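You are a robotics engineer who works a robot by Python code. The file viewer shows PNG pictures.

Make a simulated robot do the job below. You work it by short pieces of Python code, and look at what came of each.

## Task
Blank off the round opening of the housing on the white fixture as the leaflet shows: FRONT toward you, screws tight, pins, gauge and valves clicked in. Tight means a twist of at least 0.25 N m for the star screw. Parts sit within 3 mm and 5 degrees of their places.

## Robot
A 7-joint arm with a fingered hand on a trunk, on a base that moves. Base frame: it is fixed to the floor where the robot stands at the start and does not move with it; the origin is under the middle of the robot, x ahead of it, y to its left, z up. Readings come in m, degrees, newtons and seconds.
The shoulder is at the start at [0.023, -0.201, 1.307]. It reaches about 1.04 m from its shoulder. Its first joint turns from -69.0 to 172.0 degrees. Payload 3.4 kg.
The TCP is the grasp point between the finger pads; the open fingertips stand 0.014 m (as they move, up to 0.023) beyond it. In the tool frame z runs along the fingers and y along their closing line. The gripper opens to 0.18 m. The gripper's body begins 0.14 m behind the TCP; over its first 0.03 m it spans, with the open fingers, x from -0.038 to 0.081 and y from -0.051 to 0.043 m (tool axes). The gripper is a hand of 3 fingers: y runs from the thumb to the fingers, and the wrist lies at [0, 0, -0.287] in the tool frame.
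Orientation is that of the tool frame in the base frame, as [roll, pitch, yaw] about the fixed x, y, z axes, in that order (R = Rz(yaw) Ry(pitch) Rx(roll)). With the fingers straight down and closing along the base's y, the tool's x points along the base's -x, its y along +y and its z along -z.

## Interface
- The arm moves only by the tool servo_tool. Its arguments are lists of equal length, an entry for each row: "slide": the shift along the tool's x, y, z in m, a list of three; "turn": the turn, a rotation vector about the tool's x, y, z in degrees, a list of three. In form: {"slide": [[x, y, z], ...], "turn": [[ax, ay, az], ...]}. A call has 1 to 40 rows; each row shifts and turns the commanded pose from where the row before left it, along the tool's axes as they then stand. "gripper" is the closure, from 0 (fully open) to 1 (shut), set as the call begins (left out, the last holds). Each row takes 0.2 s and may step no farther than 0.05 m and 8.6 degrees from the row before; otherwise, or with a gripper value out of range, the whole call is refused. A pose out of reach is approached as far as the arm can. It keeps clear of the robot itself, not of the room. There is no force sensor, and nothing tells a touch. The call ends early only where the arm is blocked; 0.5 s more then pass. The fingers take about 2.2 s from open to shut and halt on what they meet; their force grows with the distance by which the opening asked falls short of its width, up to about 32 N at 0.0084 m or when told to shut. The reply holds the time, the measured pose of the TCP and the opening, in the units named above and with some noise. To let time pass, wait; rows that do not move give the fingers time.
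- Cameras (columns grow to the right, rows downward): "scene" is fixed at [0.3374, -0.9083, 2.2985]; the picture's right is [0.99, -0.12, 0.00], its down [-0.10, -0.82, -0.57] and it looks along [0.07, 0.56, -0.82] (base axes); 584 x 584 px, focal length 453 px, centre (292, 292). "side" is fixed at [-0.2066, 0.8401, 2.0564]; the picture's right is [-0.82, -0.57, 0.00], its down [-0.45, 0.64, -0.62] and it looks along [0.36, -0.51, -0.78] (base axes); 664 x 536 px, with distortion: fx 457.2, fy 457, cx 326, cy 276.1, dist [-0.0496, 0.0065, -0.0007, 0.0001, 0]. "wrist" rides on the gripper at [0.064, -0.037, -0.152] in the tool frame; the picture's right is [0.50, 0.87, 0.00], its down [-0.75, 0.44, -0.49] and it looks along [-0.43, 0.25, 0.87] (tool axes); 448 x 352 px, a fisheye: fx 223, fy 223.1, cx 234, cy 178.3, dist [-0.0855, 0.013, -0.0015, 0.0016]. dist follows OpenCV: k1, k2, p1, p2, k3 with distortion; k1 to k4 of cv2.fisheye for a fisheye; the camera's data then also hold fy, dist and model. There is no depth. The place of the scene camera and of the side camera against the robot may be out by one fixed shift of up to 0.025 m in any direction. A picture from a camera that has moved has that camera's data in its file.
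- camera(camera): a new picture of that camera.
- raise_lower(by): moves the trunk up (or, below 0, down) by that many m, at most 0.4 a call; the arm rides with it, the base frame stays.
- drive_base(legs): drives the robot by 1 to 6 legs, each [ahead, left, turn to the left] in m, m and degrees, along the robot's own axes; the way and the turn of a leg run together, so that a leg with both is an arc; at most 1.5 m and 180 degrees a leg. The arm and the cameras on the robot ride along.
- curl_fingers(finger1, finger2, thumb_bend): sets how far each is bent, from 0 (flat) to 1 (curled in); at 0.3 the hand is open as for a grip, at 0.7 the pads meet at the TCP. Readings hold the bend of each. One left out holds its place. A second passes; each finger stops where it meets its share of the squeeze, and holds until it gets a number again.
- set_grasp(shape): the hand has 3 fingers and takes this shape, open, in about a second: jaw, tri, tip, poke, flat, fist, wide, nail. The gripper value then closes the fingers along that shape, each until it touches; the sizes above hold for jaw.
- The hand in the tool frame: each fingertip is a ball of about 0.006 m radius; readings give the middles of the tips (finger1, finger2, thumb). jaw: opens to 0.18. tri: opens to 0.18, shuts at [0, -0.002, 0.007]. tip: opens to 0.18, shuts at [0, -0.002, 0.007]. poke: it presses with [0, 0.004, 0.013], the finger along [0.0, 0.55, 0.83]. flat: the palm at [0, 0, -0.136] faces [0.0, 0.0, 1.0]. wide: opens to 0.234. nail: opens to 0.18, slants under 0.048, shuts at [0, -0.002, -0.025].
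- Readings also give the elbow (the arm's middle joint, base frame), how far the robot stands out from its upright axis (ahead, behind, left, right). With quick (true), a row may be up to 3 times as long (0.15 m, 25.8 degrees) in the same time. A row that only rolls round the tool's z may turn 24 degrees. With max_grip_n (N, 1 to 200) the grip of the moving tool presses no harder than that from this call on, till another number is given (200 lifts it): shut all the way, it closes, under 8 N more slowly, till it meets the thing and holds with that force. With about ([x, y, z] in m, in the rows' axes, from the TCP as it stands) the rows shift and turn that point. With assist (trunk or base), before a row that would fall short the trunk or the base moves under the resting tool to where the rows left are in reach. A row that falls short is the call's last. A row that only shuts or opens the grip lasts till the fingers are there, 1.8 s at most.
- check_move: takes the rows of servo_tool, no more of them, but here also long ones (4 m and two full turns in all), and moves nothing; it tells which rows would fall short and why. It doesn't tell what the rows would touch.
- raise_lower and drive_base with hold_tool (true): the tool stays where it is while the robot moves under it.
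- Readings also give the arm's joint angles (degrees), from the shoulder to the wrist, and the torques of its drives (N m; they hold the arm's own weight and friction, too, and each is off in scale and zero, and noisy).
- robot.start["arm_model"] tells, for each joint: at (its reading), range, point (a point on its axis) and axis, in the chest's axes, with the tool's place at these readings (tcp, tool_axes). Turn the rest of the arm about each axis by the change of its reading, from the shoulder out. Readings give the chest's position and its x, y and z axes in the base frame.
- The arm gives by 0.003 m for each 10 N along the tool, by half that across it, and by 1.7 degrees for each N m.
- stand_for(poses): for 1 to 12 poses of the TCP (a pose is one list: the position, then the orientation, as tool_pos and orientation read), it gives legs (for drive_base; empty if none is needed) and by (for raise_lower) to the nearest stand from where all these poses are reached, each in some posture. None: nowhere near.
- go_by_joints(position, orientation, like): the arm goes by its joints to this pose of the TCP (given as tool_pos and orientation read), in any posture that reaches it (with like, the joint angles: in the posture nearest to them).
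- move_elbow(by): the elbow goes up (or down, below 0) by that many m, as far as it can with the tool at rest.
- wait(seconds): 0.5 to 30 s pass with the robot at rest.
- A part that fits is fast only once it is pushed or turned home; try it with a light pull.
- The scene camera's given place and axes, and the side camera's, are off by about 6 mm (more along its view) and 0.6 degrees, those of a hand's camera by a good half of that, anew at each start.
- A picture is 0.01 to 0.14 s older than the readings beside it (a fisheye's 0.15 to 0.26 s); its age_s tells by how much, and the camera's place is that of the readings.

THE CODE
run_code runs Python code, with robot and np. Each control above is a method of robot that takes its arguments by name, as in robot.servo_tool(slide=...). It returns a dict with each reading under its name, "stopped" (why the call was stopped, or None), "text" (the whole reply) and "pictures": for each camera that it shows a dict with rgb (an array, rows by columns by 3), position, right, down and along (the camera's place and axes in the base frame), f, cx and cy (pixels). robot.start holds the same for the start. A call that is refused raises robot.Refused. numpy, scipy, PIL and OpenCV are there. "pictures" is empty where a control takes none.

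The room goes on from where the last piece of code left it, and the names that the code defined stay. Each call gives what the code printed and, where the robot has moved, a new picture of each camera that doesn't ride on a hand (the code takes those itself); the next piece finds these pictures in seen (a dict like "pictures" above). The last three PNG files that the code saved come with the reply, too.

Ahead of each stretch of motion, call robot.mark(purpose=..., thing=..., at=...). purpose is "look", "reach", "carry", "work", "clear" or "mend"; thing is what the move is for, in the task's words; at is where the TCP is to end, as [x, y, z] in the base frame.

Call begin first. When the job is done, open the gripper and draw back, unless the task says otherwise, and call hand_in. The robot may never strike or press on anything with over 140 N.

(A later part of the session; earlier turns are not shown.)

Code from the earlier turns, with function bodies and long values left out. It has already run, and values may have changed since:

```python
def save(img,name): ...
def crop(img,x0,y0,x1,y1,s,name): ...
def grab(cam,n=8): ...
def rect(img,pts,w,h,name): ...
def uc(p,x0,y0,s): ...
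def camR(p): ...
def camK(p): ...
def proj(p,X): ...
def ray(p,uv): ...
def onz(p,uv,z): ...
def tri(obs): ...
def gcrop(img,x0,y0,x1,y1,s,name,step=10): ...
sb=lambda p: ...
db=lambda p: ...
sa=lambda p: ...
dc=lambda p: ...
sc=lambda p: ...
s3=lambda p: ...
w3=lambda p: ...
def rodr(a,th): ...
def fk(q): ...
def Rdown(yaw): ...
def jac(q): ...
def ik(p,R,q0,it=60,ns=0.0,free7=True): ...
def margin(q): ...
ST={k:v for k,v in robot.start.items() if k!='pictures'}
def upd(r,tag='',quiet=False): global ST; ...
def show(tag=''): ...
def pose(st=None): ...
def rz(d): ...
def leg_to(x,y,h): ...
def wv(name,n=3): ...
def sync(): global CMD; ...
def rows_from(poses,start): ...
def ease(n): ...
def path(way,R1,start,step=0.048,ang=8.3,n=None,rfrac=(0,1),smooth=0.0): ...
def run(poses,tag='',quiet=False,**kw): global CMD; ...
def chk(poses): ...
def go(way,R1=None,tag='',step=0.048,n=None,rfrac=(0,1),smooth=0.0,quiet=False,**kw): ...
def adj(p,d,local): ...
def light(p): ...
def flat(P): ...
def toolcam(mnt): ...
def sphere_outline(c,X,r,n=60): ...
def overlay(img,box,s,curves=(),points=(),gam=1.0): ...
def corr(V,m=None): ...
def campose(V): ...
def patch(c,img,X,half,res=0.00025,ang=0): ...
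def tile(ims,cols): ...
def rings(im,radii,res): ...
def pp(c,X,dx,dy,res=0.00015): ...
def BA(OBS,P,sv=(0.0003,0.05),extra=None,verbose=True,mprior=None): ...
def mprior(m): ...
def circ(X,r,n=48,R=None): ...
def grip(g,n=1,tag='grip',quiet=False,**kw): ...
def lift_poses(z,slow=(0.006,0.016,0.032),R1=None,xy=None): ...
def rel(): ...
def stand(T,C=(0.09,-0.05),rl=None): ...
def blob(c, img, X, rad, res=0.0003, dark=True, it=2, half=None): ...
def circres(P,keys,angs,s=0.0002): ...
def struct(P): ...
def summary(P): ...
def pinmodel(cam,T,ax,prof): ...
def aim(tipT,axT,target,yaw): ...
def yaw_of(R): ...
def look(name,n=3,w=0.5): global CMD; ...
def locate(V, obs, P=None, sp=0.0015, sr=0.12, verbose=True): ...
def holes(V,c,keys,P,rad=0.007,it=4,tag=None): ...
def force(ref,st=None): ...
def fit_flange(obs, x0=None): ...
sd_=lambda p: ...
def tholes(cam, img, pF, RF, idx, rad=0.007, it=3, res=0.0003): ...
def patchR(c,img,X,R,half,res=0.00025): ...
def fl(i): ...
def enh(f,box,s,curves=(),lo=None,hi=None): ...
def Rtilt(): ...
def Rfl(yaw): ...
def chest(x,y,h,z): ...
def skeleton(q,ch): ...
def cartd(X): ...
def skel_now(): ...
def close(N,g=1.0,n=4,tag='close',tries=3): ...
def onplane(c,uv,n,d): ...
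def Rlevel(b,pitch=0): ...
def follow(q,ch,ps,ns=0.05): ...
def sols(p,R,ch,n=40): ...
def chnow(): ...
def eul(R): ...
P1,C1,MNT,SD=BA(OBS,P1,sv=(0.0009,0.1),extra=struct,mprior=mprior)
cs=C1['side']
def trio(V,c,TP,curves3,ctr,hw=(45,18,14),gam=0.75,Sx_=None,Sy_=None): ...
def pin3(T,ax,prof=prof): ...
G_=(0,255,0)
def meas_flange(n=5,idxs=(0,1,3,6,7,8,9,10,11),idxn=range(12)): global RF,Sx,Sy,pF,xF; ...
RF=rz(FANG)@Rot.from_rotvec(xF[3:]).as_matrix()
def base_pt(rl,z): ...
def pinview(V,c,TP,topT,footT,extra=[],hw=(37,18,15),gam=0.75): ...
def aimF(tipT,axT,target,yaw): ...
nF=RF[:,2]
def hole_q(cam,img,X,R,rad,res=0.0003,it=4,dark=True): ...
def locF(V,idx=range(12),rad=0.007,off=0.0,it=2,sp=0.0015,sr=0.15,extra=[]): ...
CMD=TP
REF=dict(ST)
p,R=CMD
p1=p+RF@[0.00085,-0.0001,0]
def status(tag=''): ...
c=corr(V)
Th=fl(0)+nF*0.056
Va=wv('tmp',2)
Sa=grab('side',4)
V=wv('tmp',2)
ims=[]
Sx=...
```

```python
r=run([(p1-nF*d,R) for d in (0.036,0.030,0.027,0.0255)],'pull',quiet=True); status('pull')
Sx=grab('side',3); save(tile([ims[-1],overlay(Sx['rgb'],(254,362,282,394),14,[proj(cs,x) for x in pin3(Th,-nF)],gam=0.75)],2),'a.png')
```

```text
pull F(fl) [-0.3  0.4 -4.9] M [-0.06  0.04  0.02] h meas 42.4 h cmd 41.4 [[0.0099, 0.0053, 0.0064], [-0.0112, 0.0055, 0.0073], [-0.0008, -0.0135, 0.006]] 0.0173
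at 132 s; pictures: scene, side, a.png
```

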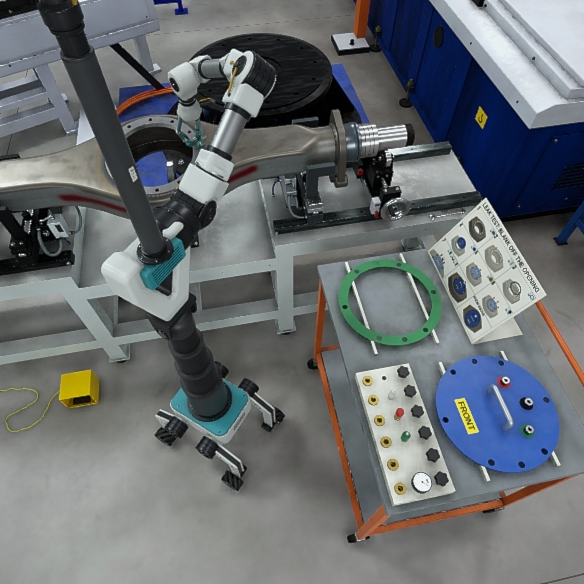

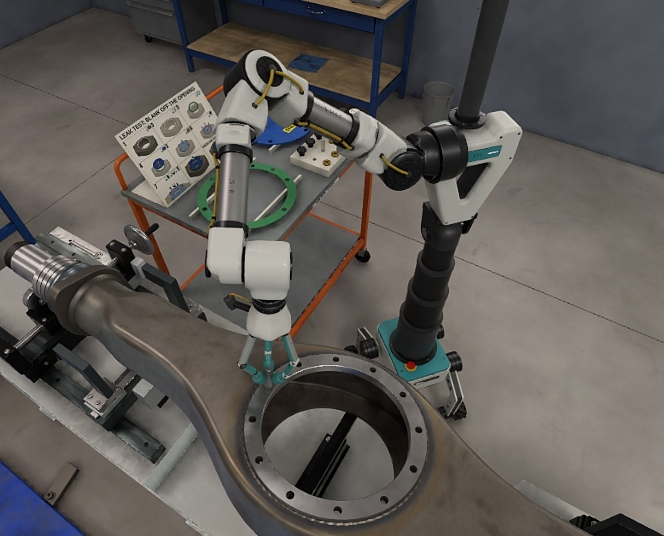

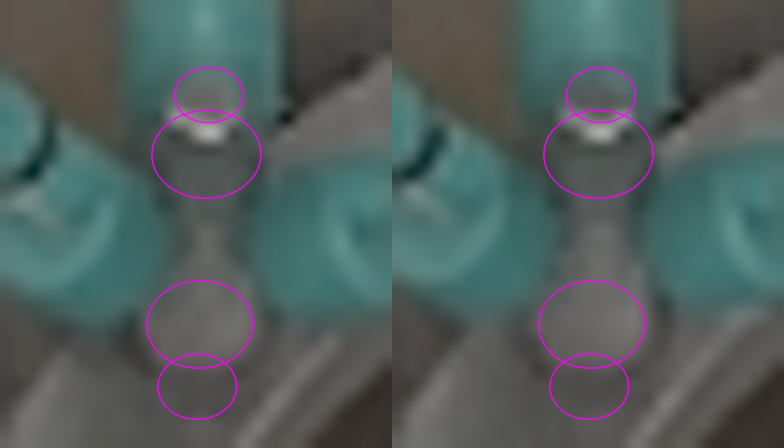

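```python
RL=(0.38,-0.62); CC=(0.06,-0.12)
def release_up(n,g,zc=1.29,hold=2,up=(0.006,0.02,0.045),dz0=0.0,yaw=None,rl=RL,**kw):
    p,R=CMD; p=p+n*dz0
    ps=[(p,R)]*hold+[(p+n*d,R) for d in up]
    y=yaw_of(R) if yaw is None else yaw
    ps+=path([base_pt(rl,zc)],Rdown(y),ps[-1])
    return run(ps,'release',gripper=g,**kw)
def drive_over(T,C=CC,tag='drive'):
    r=upd(robot.drive_base(legs=[leg_to(*stand(T,C=C))]),tag); sync(); return r
robot.mark(purpose='clear',thing='first guide pin',at=base_pt(RL,1.29).tolist())
r=release_up(nF,0.77,dz0=-0.002)
V=wv('tmp',2); a=overlay(V['rgb'],(0,0,448,352),2)
robot.mark(purpose='reach',thing='second guide pin',at=[0.706,-0.413,0.964])
print(P1['pin1top']); r=drive_over(P1['pin1top'])
yw=yaw_of(CMD[1])
r=go([P1['pin1top'][0],P1['pin1top'][1],1.015],Rdown(yw),'over pin1')
V=look('pin1_a',4); c=corr(V); print(CMD[0])
save(np.hstack([a,overlay(V['rgb'],(0,0,448,352),2,points=[proj(c,X)[0] for k,X in P1.items() if k[0]!='f'])]),'a.png')
save(tile([rings(patch(c,V['f32'],P1[k],0.025,0.00015),rr,0.00015) for k,rr in [('pin1top',[.004,.008]),('w1',[.007,.016]),('w2',[.007,.016]),('s1',[.02]),('s2',[.02]),('w0',[.007,.016])]],3),'b.png')
```

```text
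[release] t=133.5 stop=None pos=[0.1324, 0.5834, 1.2916] ori=[179.8, 0.2, -17.3] w=0.0413 base=[0.058, -0.1405, 142.5]
    q=[1.1, 131.4, -26.7, 79.9, -43.9, 78.3, 44.2] tau=[7.9, 17.72, 4.96, -4.91, 0.34, 0.01, 0.23] chestz=1.388
    tips=[[0.0229, 0.0127, 0.0074], [-0.0234, 0.0141, 0.0071], [-0.0003, -0.0267, 0.0077]] bend=[0.61, 0.61, 0.61]
[ 0.706  -0.4129  0.9853]
[drive] t=138.7 stop=None pos=[0.695, -0.4492, 1.2916] ori=[179.8, 0.1, -128.7] w=0.0413 base=[0.0448, -0.1185, 31.3]
    q=[1.1, 131.4, -26.6, 80.0, -43.9, 78.2, 44.3] tau=[7.99, 17.7, 4.73, -5.12, 0.35, 0.18, 0.16] chestz=1.388
    tips=[[0.0229, 0.0127, 0.0074], [-0.0234, 0.0141, 0.0071], [-0.0003, -0.0267, 0.0077]] bend=[0.61, 0.61, 0.61]
[over pin1] t=141.4 stop=None pos=[0.7048, -0.4139, 1.0181] ori=[179.9, 0.0, -128.7] w=0.0413 base=[0.0449, -0.1184, 31.3]
    q=[-27.0, 116.7, -17.5, 85.2, -54.3, 50.2, 54.3] tau=[11.39, 15.83, 4.5, -3.44, 0.28, 0.17, 0.18] chestz=1.388
    tips=[[0.0229, 0.0127, 0.0074], [-0.0234, 0.0141, 0.0071], [-0.0003, -0.0267, 0.0077]] bend=[0.61, 0.61, 0.61]
[ 0.7052 -0.4152  1.0172]
at 142 s; pictures: scene, side, a.png, b.png
```

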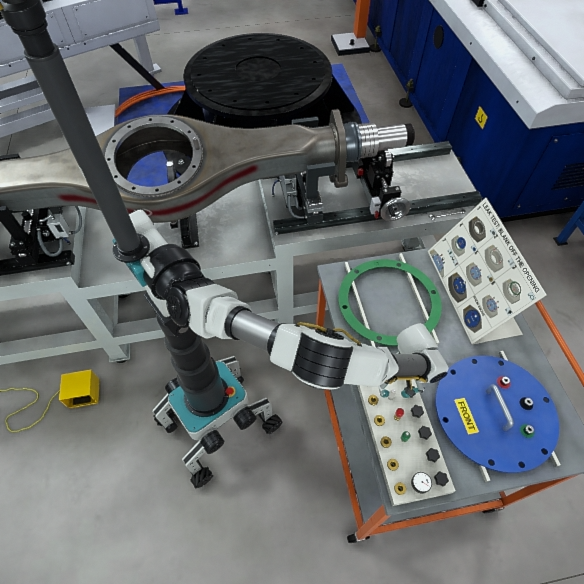

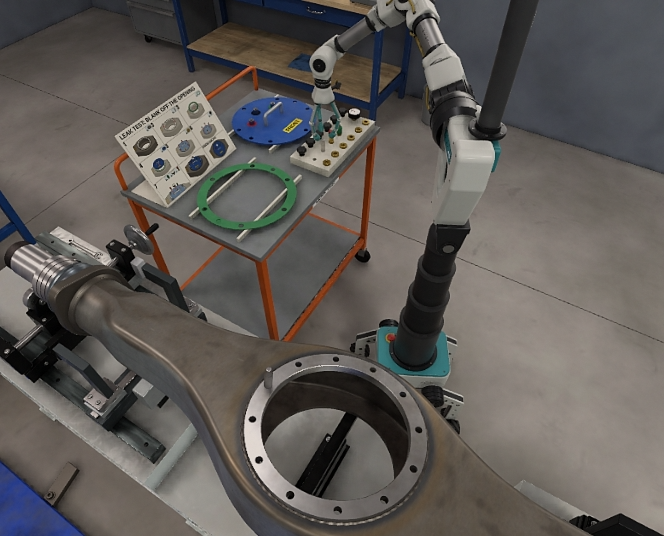

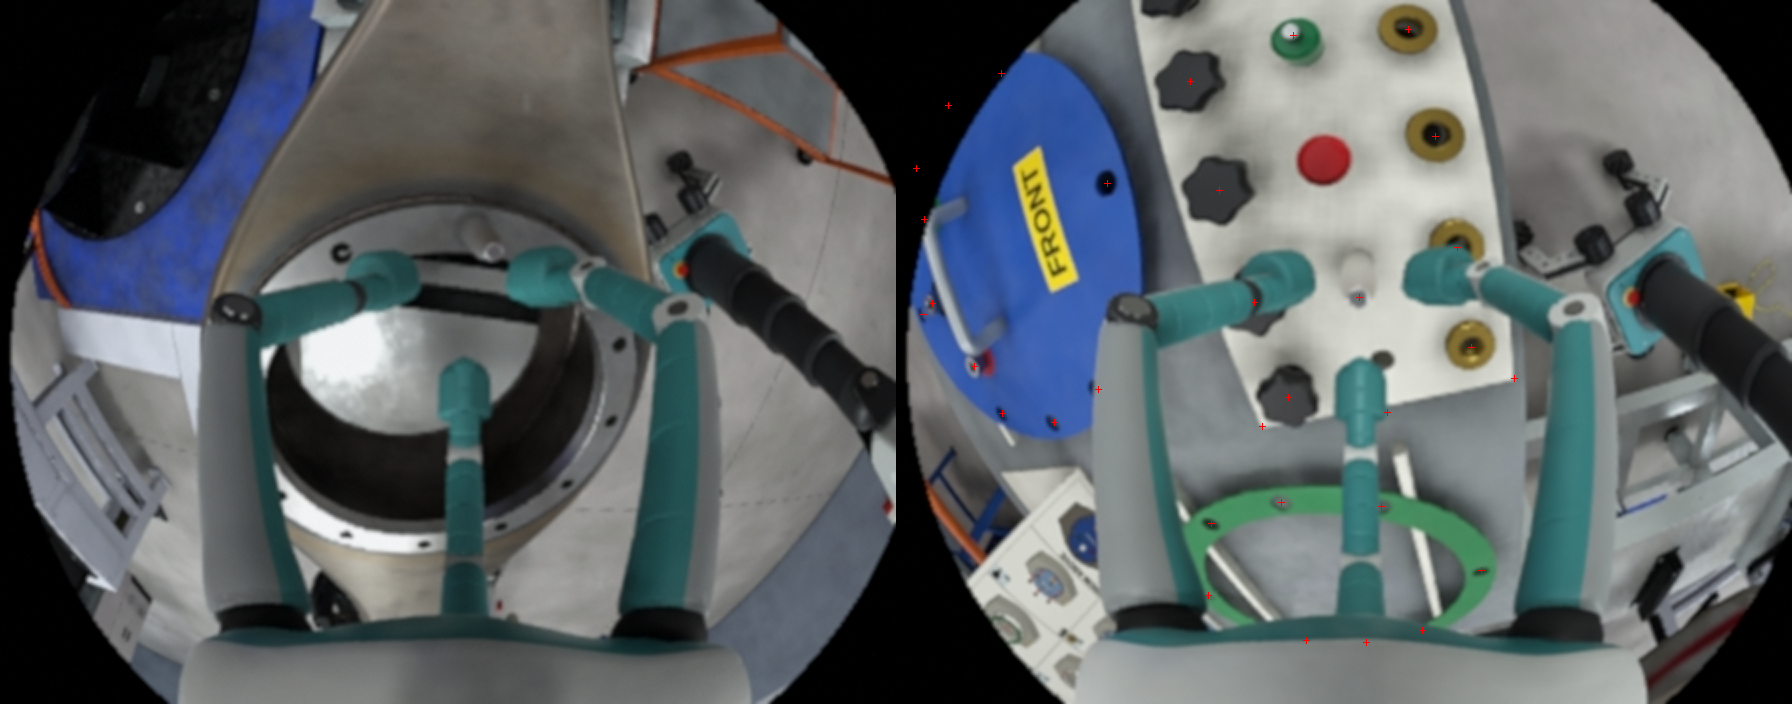

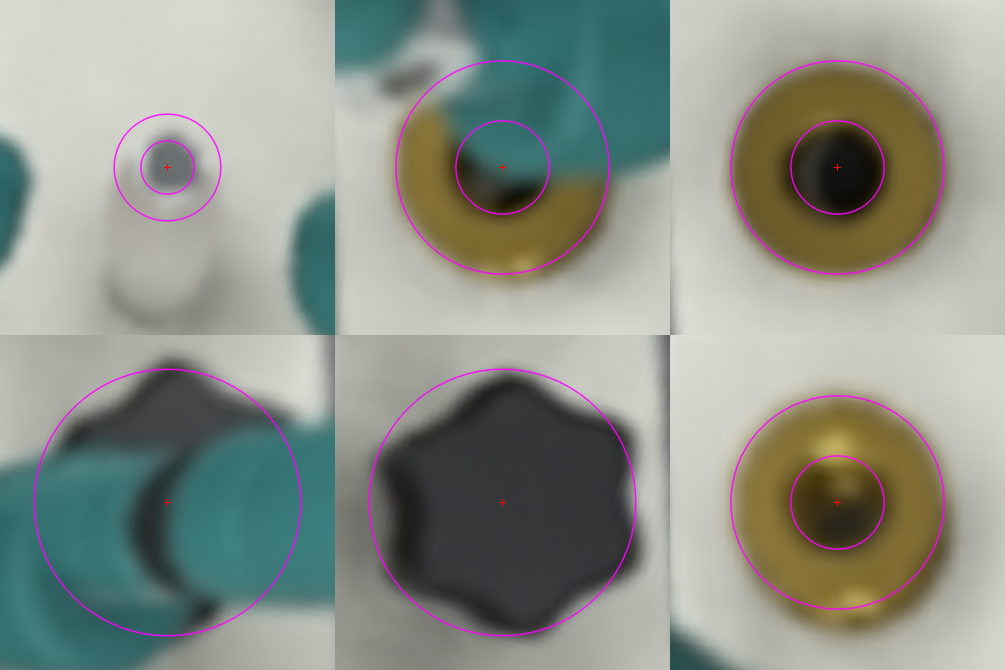

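```python
G=np.array([P1['pin1top'][0]+0.0006,P1['pin1top'][1],0.9635])
r=go(G,Rdown(yw),'down',step=0.025,quiet=True)
r=close(10,n=3)
V=wv('pin1_g',2); a=overlay(V['rgb'],(195,115,270,190),7,gam=0.75)
def lift_carry(zc=1.30,slow=(0.005,0.013,0.026),dyaw=0,rl=RL,mid=0.12,tag='lift',**kw):
    p,R=CMD; ps=[(p+[0,0,d],R) for d in slow]
    ps+=path([p+[0,0,mid],base_pt(rl,zc)],rz(dyaw)@R,ps[-1],smooth=0.08,rfrac=(0.1,1))
    return run(ps,tag,**kw)
if 0.012<ST['grip_width']<0.021:
    robot.mark(purpose='carry',thing='second guide pin',at=(fl(6)+nF*0.03).tolist())
    r=lift_carry(dyaw=40)
    V=wv('tmp',2); b=overlay(V['rgb'],(195,115,270,190),7,gam=0.75); save(np.hstack([a,b]),'a.png')
    print(stand(fl(6),C=(0.0,-0.12)))
```

```text
[close] t=145.2 stop=None pos=[0.7077, -0.4108, 0.9599] ori=[-180.0, -0.1, -128.7] w=0.0145 base=[0.0449, -0.1185, 31.3]
    q=[-39.6, 115.0, -10.4, 82.2, -53.9, 45.1, 54.0] tau=[11.38, 13.68, 4.09, -2.75, 0.24, 0.15, 0.2] chestz=1.3885
    tips=[[0.0136, 0.0082, 0.0068], [-0.0108, 0.0051, 0.0061], [-0.0001, -0.012, 0.0076]] bend=[0.66, 0.68, 0.67]
[lift] t=148.1 stop=None pos=[0.6915, -0.4512, 1.2973] ori=[-179.9, 0.3, -88.6] w=0.016 base=[0.0448, -0.1185, 31.3]
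    q=[4.9, 125.9, -21.5, 79.1, -51.9, 83.8, 8.2] tau=[7.4, 18.89, 6.55, -4.87, 0.59, 0.16, 0.23] chestz=1.3883
    tips=[[0.013, 0.008, 0.007], [-0.0108, 0.0051, 0.0061], [-0.0004, -0.0114, 0.0059]] bend=[0.66, 0.68, 0.67]
(np.float64(0.0061940525812548), np.float64(-0.14166041927196138), np.float64(164.4824248148016))
at 148 s; pictures: scene, side, a.png
```

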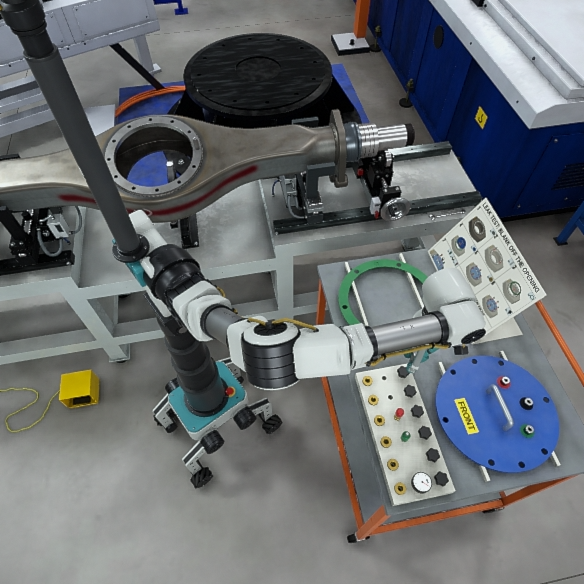

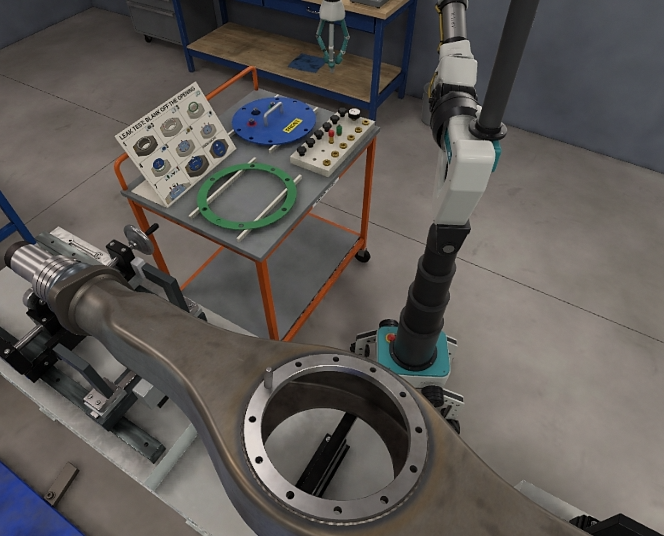

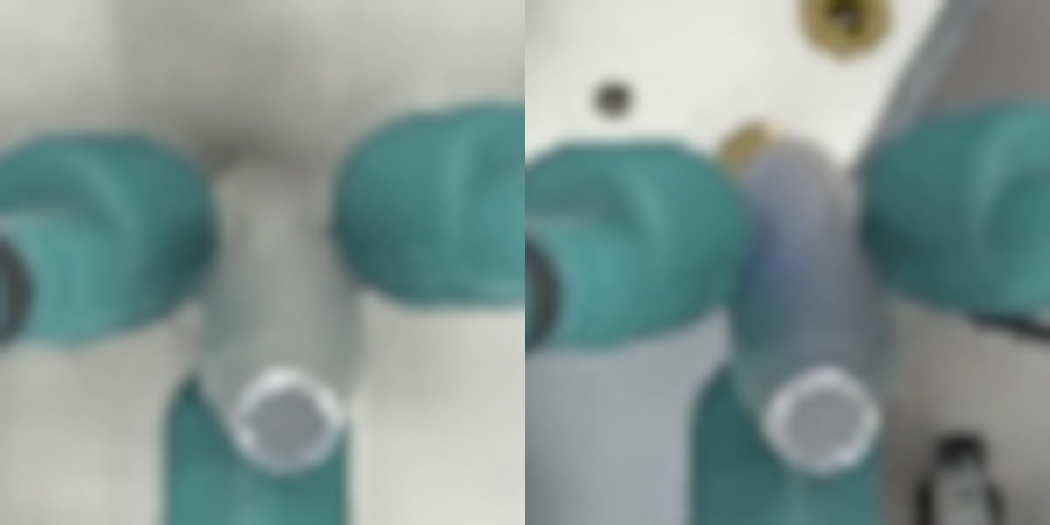

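```python
r=drive_over(fl(6)+nF*0.06,C=(0.0,-0.12))
yw=yaw_of(CMD[1]); tc=toolcam(MNT)
topT=onplane(tc,uc((822-525,420),195,115,7),[0,0,1],-0.026); footT=onplane(tc,uc((787-525,137+42),195,115,7),[0,0,1],0.045); print(topT,footT,yw)
p,R=aimF(footT,footT-topT,fl(6)+nF*0.014,yw+8)
ps=path([p+nF*0.03,p],R,CMD,step=0.025,smooth=0.02,rfrac=(0,0.75)); print(len(ps),chk(ps))
r=run(ps,'over f6'); V=look('f6_a',4); Sx=grab('side',10); Sy=grab('scene',8)
c,TP=locF(V)
print('foot-hole (flange axes)',RF.T@(TP[0]+TP[1]@footT-fl(6)),'axis',RF.T@TP[1]@(footT-topT)/0.0711)
save(overlay(V['rgb'],(0,0,448,352),2,[proj(c,circ(fl(i),0.007,R=RF)) for i in range(12)]),'b.png')
save(pinview(V,c,TP,topT,footT,[(circ(fl(6),0.007,R=RF),G_)]),'a.png')
```

```text
[drive] t=154.1 stop=None pos=[-0.2059, 0.5453, 1.2986] ori=[-179.9, 0.1, 46.0] w=0.0148 base=[0.0077, -0.1539, 165.6]
    q=[5.1, 125.9, -21.7, 79.3, -52.0, 83.6, 8.4] tau=[7.77, 18.1, 6.31, -4.31, 0.52, 0.0, 0.26] chestz=1.3883
    tips=[[0.0125, 0.0089, 0.0073], [-0.0093, 0.0066, 0.0077], [-0.0004, -0.0114, 0.0059]] bend=[0.66, 0.68, 0.67]
[ 0.003   0.0027 -0.026 ] [ 0.0012 -0.0003  0.045 ] 46.0
5 every row is in reach
fingertips at the last pose, as now bent (base frame): [[-0.181, 0.55, 1.211], [-0.196, 0.534, 1.207], [-0.205, 0.551, 1.212]]
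[over f6] t=155.5 stop=None pos=[-0.1947, 0.5437, 1.2168] ori=[-174.0, -10.9, 52.9] w=0.0148 base=[0.0078, -0.154, 165.5]
    q=[7.3, 126.5, -27.4, 95.3, -66.7, 68.5, 14.6] tau=[7.49, 16.99, 5.97, -3.99, 0.24, -0.07, 0.23] chestz=1.3883
    tips=[[0.0133, 0.0075, 0.007], [-0.0093, 0.0066, 0.0077], [-0.0004, -0.0114, 0.0059]] bend=[0.66, 0.68, 0.67]
holes [5, 7, 9, 10, 11]
locate: d [-0.92  0.31 -0.99] [ 0.05  0.07 -0.06] sd [0.24 0.32 0.6 ] err [0.05 0.05 0.15 0.16 0.09] -> tool [-0.1942  0.5443  1.2146] [-174.    -10.78   52.87]
foot-hole (flange axes) [ 0.0012 -0.0005  0.0105] axis [-0.0065 -0.0022 -0.9998]
origins [array([196, 115]), array([399, 439]), array([ 89, 136])] [8, 16, 20]
at 156 s; pictures: scene, side, b.png, a.png
```

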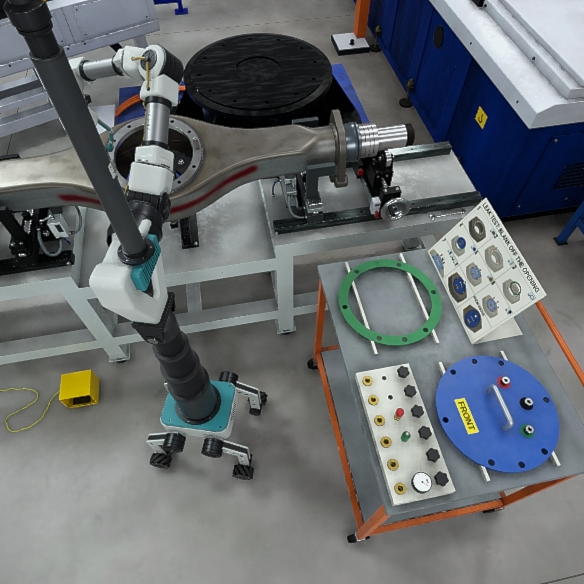

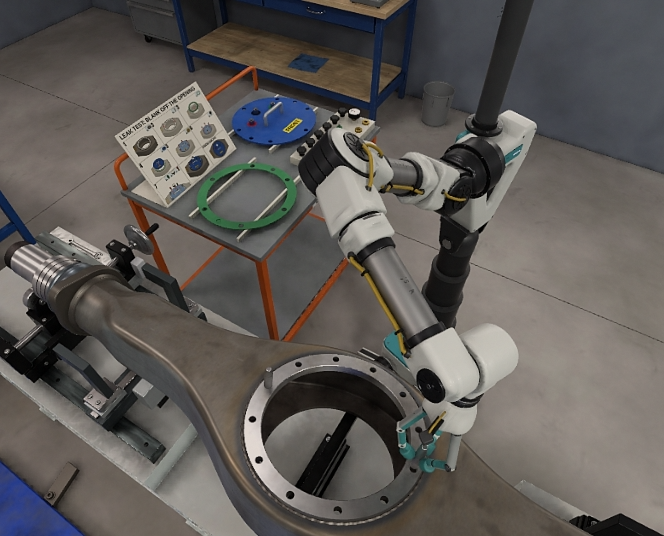

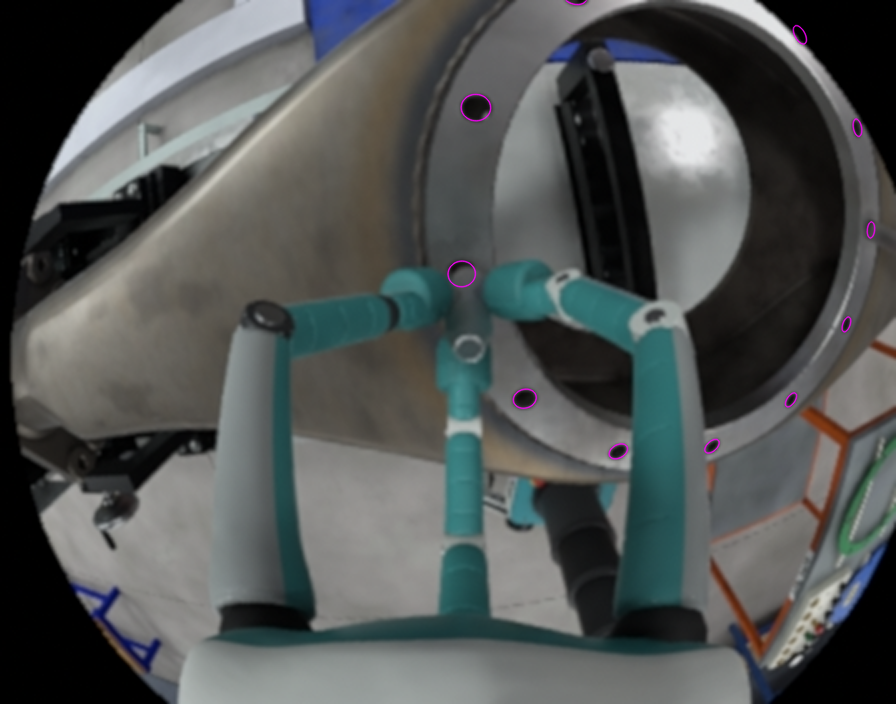

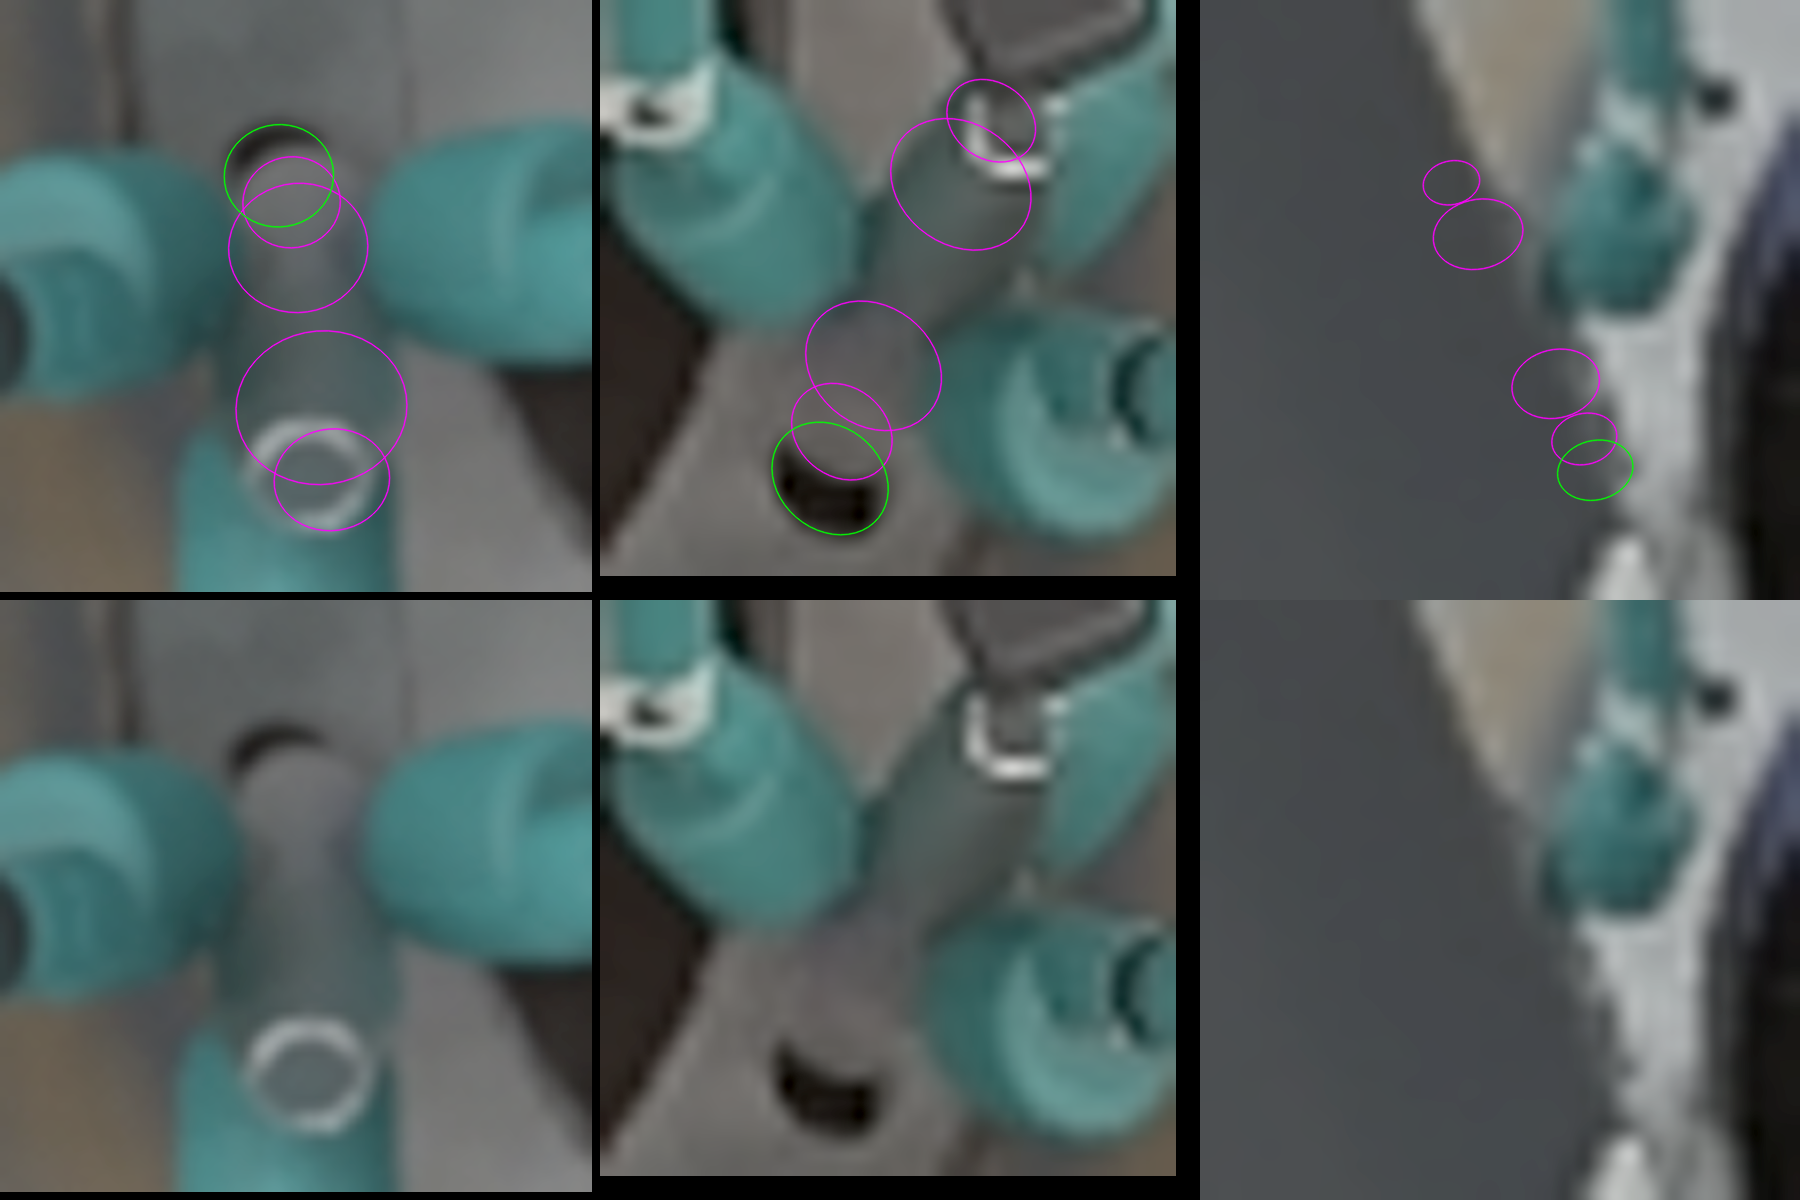

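```python
T,e=tri([(c,uc((311,475),196,115,8)),(cs,uc((413,133),399,439,16))]); B,e2_=tri([(c,uc((301,196),196,115,8)),(cs,uc((248,439),399,439,16))])
topT=TP[1].T@(T-TP[0]); footT=TP[1].T@(B-TP[0]); print(topT,e,footT,e2_,np.linalg.norm(T-B),'foot-hole',RF.T@(B-fl(6)),'axis',RF.T@(B-T)/0.07)
```

```text
[ 0.0035 -0.0003 -0.0292] [0.0006 0.0006] [ 0.0016 -0.0006  0.046 ] [0.0012 0.0012] 0.07514867530803189 foot-hole [0.0013 0.     0.0095] axis [ 0.0252 -0.0281 -1.0729]
at 156 s; pictures: none, as the robot has not moved
```

```python
robot.mark(purpose='work',thing='second guide pin',at=(fl(6)+nF*0.03).tolist())
HOLE=6
def status(tag=''):
    f=force(REF); p_=np.array(ST['tool_pos']); print(tag,'F(fl)',(RF.T@f[:3]).round(1),'M',(RF.T@f[3:]).round(2),'h meas',round((p_-fl(HOLE))@nF*1000,1),'h cmd',round((CMD[0]-fl(HOLE))@nF*1000,1),ST['fingertips'],ST['grip_width']); return RF.T@f[:3]
footT=footT+TP[1].T@RF@[0.0005,0,0]
CMD=TP; REF=dict(ST); status('start')
p1,R=aimF(footT,footT-topT,fl(6),54)
r=run([(p1+nF*d,R) for d in (0.007,0.003,0.0,-0.003,-0.005)],'enter',quiet=True); f=status('enter')
if f[2]<4.5 and np.linalg.norm(f[:2])<4:
    r=run([(p1+nF*d,R) for d in (-0.009,-0.013,-0.017,-0.020,-0.023,-0.026,-0.028)],'press',quiet=True,max_grip_n=13); status('press')
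V=wv('tmp',3); c=corr(V); Sx=grab('side',6); Th=fl(6)+nF*0.0535
save(trio(V,c,CMD,pin3(Th,-nF,[(0,0.005),(0.014,0.008),(0.0535,0.008)]),fl(6)+nF*0.02,hw=(37,18,15))[:,:1200],'a.png')
```

```text
start F(fl) [0. 0. 0.] M [0. 0. 0.] h meas 57.7 h cmd 55.4 [[0.0133, 0.0075, 0.007], [-0.0093, 0.0066, 0.0077], [-0.0004, -0.0114, 0.0059]] 0.0148
enter F(fl) [ 0.4 -0.4  1.5] M [-0.03  0.03  0.05] h meas 45.1 h cmd 40.9 [[0.0133, 0.0075, 0.007], [-0.0093, 0.0066, 0.0077], [-0.0004, -0.0114, 0.0059]] 0.0147
press F(fl) [ 0.6  1.6 16.1] M [-0.1  -0.01 -0.03] h meas 30.1 h cmd 17.9 [[0.0134, 0.0079, 0.0059], [-0.0085, 0.005, 0.0059], [-0.0004, -0.0114, 0.0059]] 0.0172
at 159 s; pictures: scene, side, a.png
```

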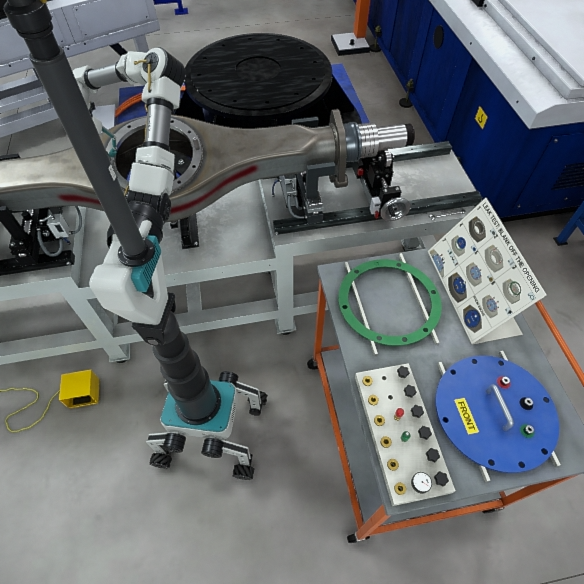

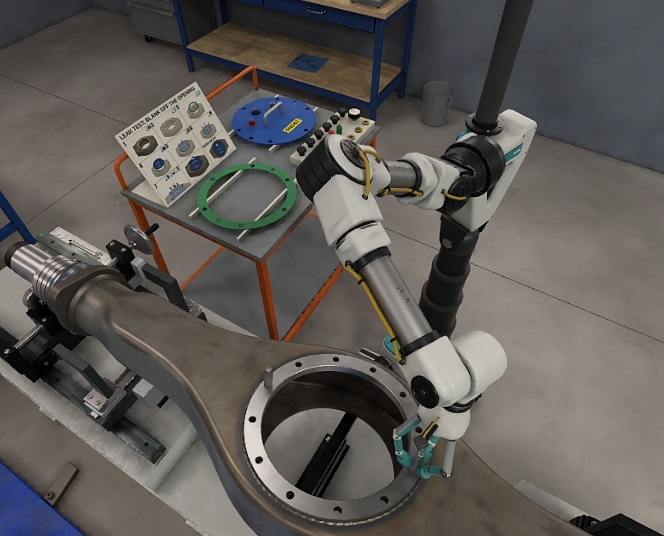

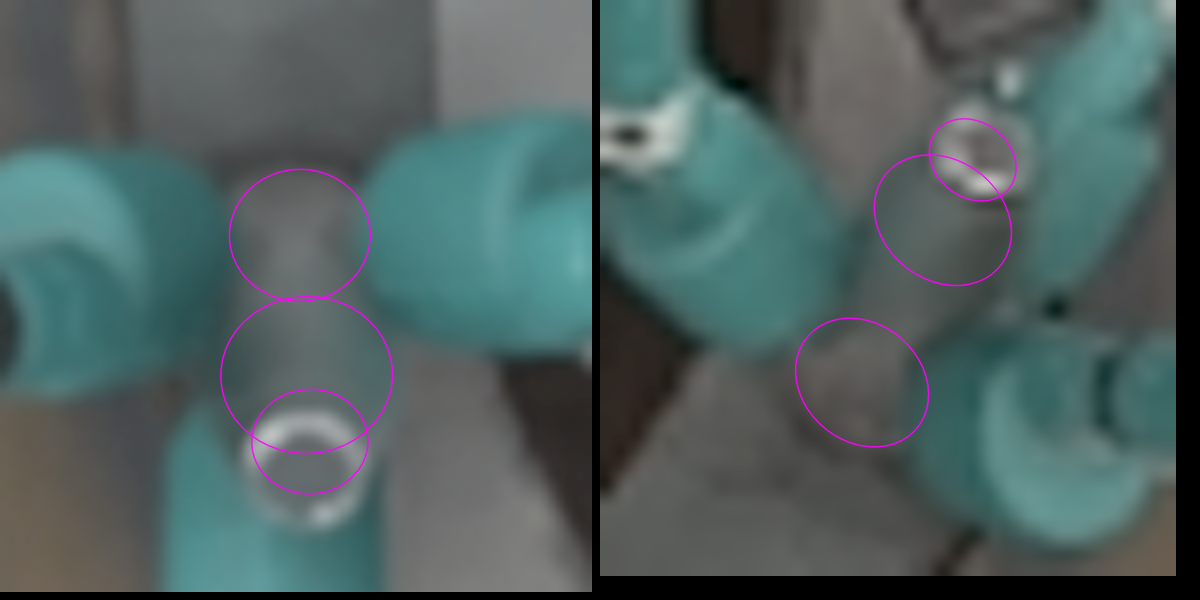

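```python
import inspect
robot.mark(purpose="work",thing="guide pin 2 (light pull check)",at=[float(v) for v in p1+nF*(-0.0155)])
status('now')
run([(p1+nF*(-0.022),R),(p1+nF*(-0.018),R),(p1+nF*(-0.0155),R),(p1+nF*(-0.0155),R)],'pull')
status('pull')
```

```text
now F(fl) [ 0.6  1.6 16.1] M [-0.1  -0.01 -0.03] h meas 30.1 h cmd 17.9 [[0.0134, 0.0079, 0.0059], [-0.0085, 0.005, 0.0059], [-0.0004, -0.0114, 0.0059]] 0.0172
[pull] t=159.8 stop=None pos=[-0.1951, 0.5477, 1.1888] ori=[-172.1, -10.9, 53.2] w=0.017 base=[0.0078, -0.1538, 165.5]
    q=[8.0, 124.9, -29.8, 97.2, -69.8, 64.2, 16.4] tau=[8.15, 18.86, 7.11, -4.09, 0.44, 0.15, 0.24] chestz=1.388
    tips=[[0.0134, 0.0079, 0.0059], [-0.0085, 0.005, 0.0059], [-0.0004, -0.0114, 0.0059]] bend=[0.66, 0.69, 0.67]
pull F(fl) [-0.3  0.3 -3.7] M [-0.06  0.02  0.05] h meas 29.5 h cmd 30.4 [[0.0134, 0.0079, 0.0059], [-0.0085, 0.005, 0.0059], [-0.0004, -0.0114, 0.0059]] 0.017
at 160 s; pictures: scene, side
```

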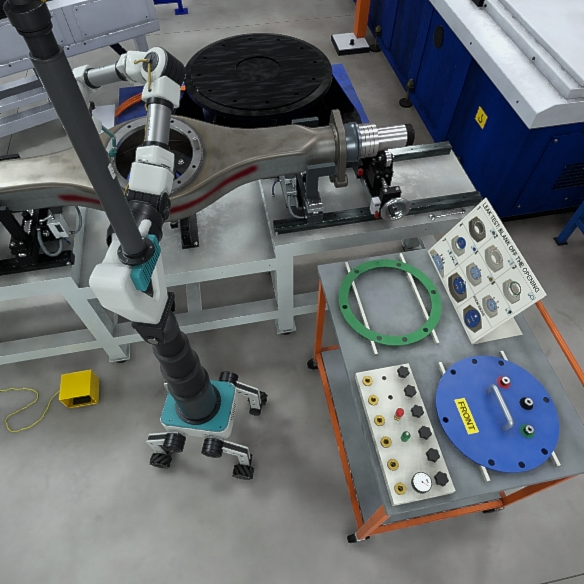

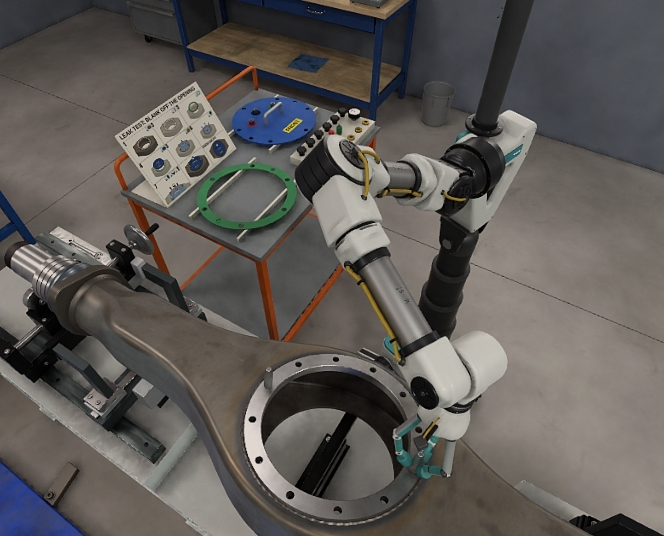

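```python
robot.mark(purpose="clear",thing="guide pin 2",at=[float(v) for v in base_pt(RL,1.29)])
r=release_up(nF,0.605,zc=1.29,dz0=-0.002,yaw=14.85,max_grip_n=200)
Tg=np.array([0.620,-0.057,0.93])
print(rel(), stand(Tg,C=CC))
if not r['stopped']:
    robot.mark(purpose="reach",thing="gasket",at=[0.62,-0.057,0.925])
    drive_over(Tg)
```

```text
[release] t=163.0 stop=None pos=[-0.2047, 0.5407, 1.2897] ori=[-179.9, -0.6, 15.0] w=0.0704 base=[0.0078, -0.154, 165.5]
    q=[3.1, 129.5, -24.7, 81.0, -47.9, 80.2, 38.0] tau=[7.02, 17.8, 5.54, -4.98, 0.43, 0.12, 0.15] chestz=1.3881
    tips=[[0.0352, 0.0213, 0.007], [-0.0359, 0.0214, 0.0061], [-0.0001, -0.0416, 0.0068]] bend=[0.54, 0.54, 0.54]
[ 0.3797 -0.6194] (np.float64(-0.10191987343253195), np.float64(-0.13821598576115987), np.float64(64.9105735902872))
[drive] t=167.4 stop=None pos=[0.6166, -0.0399, 1.292] ori=[-180.0, -0.4, -84.6] w=0.0704 base=[-0.0985, -0.1378, 66.3]
    q=[3.0, 129.4, -24.7, 80.9, -47.9, 80.1, 37.9] tau=[6.89, 17.64, 5.52, -4.79, 0.42, 0.1, 0.21] chestz=1.3879
    tips=[[0.0352, 0.0213, 0.007], [-0.0359, 0.0214, 0.0061], [-0.0001, -0.0416, 0.0068]] bend=[0.54, 0.54, 0.54]
at 167 s; pictures: scene, side
```

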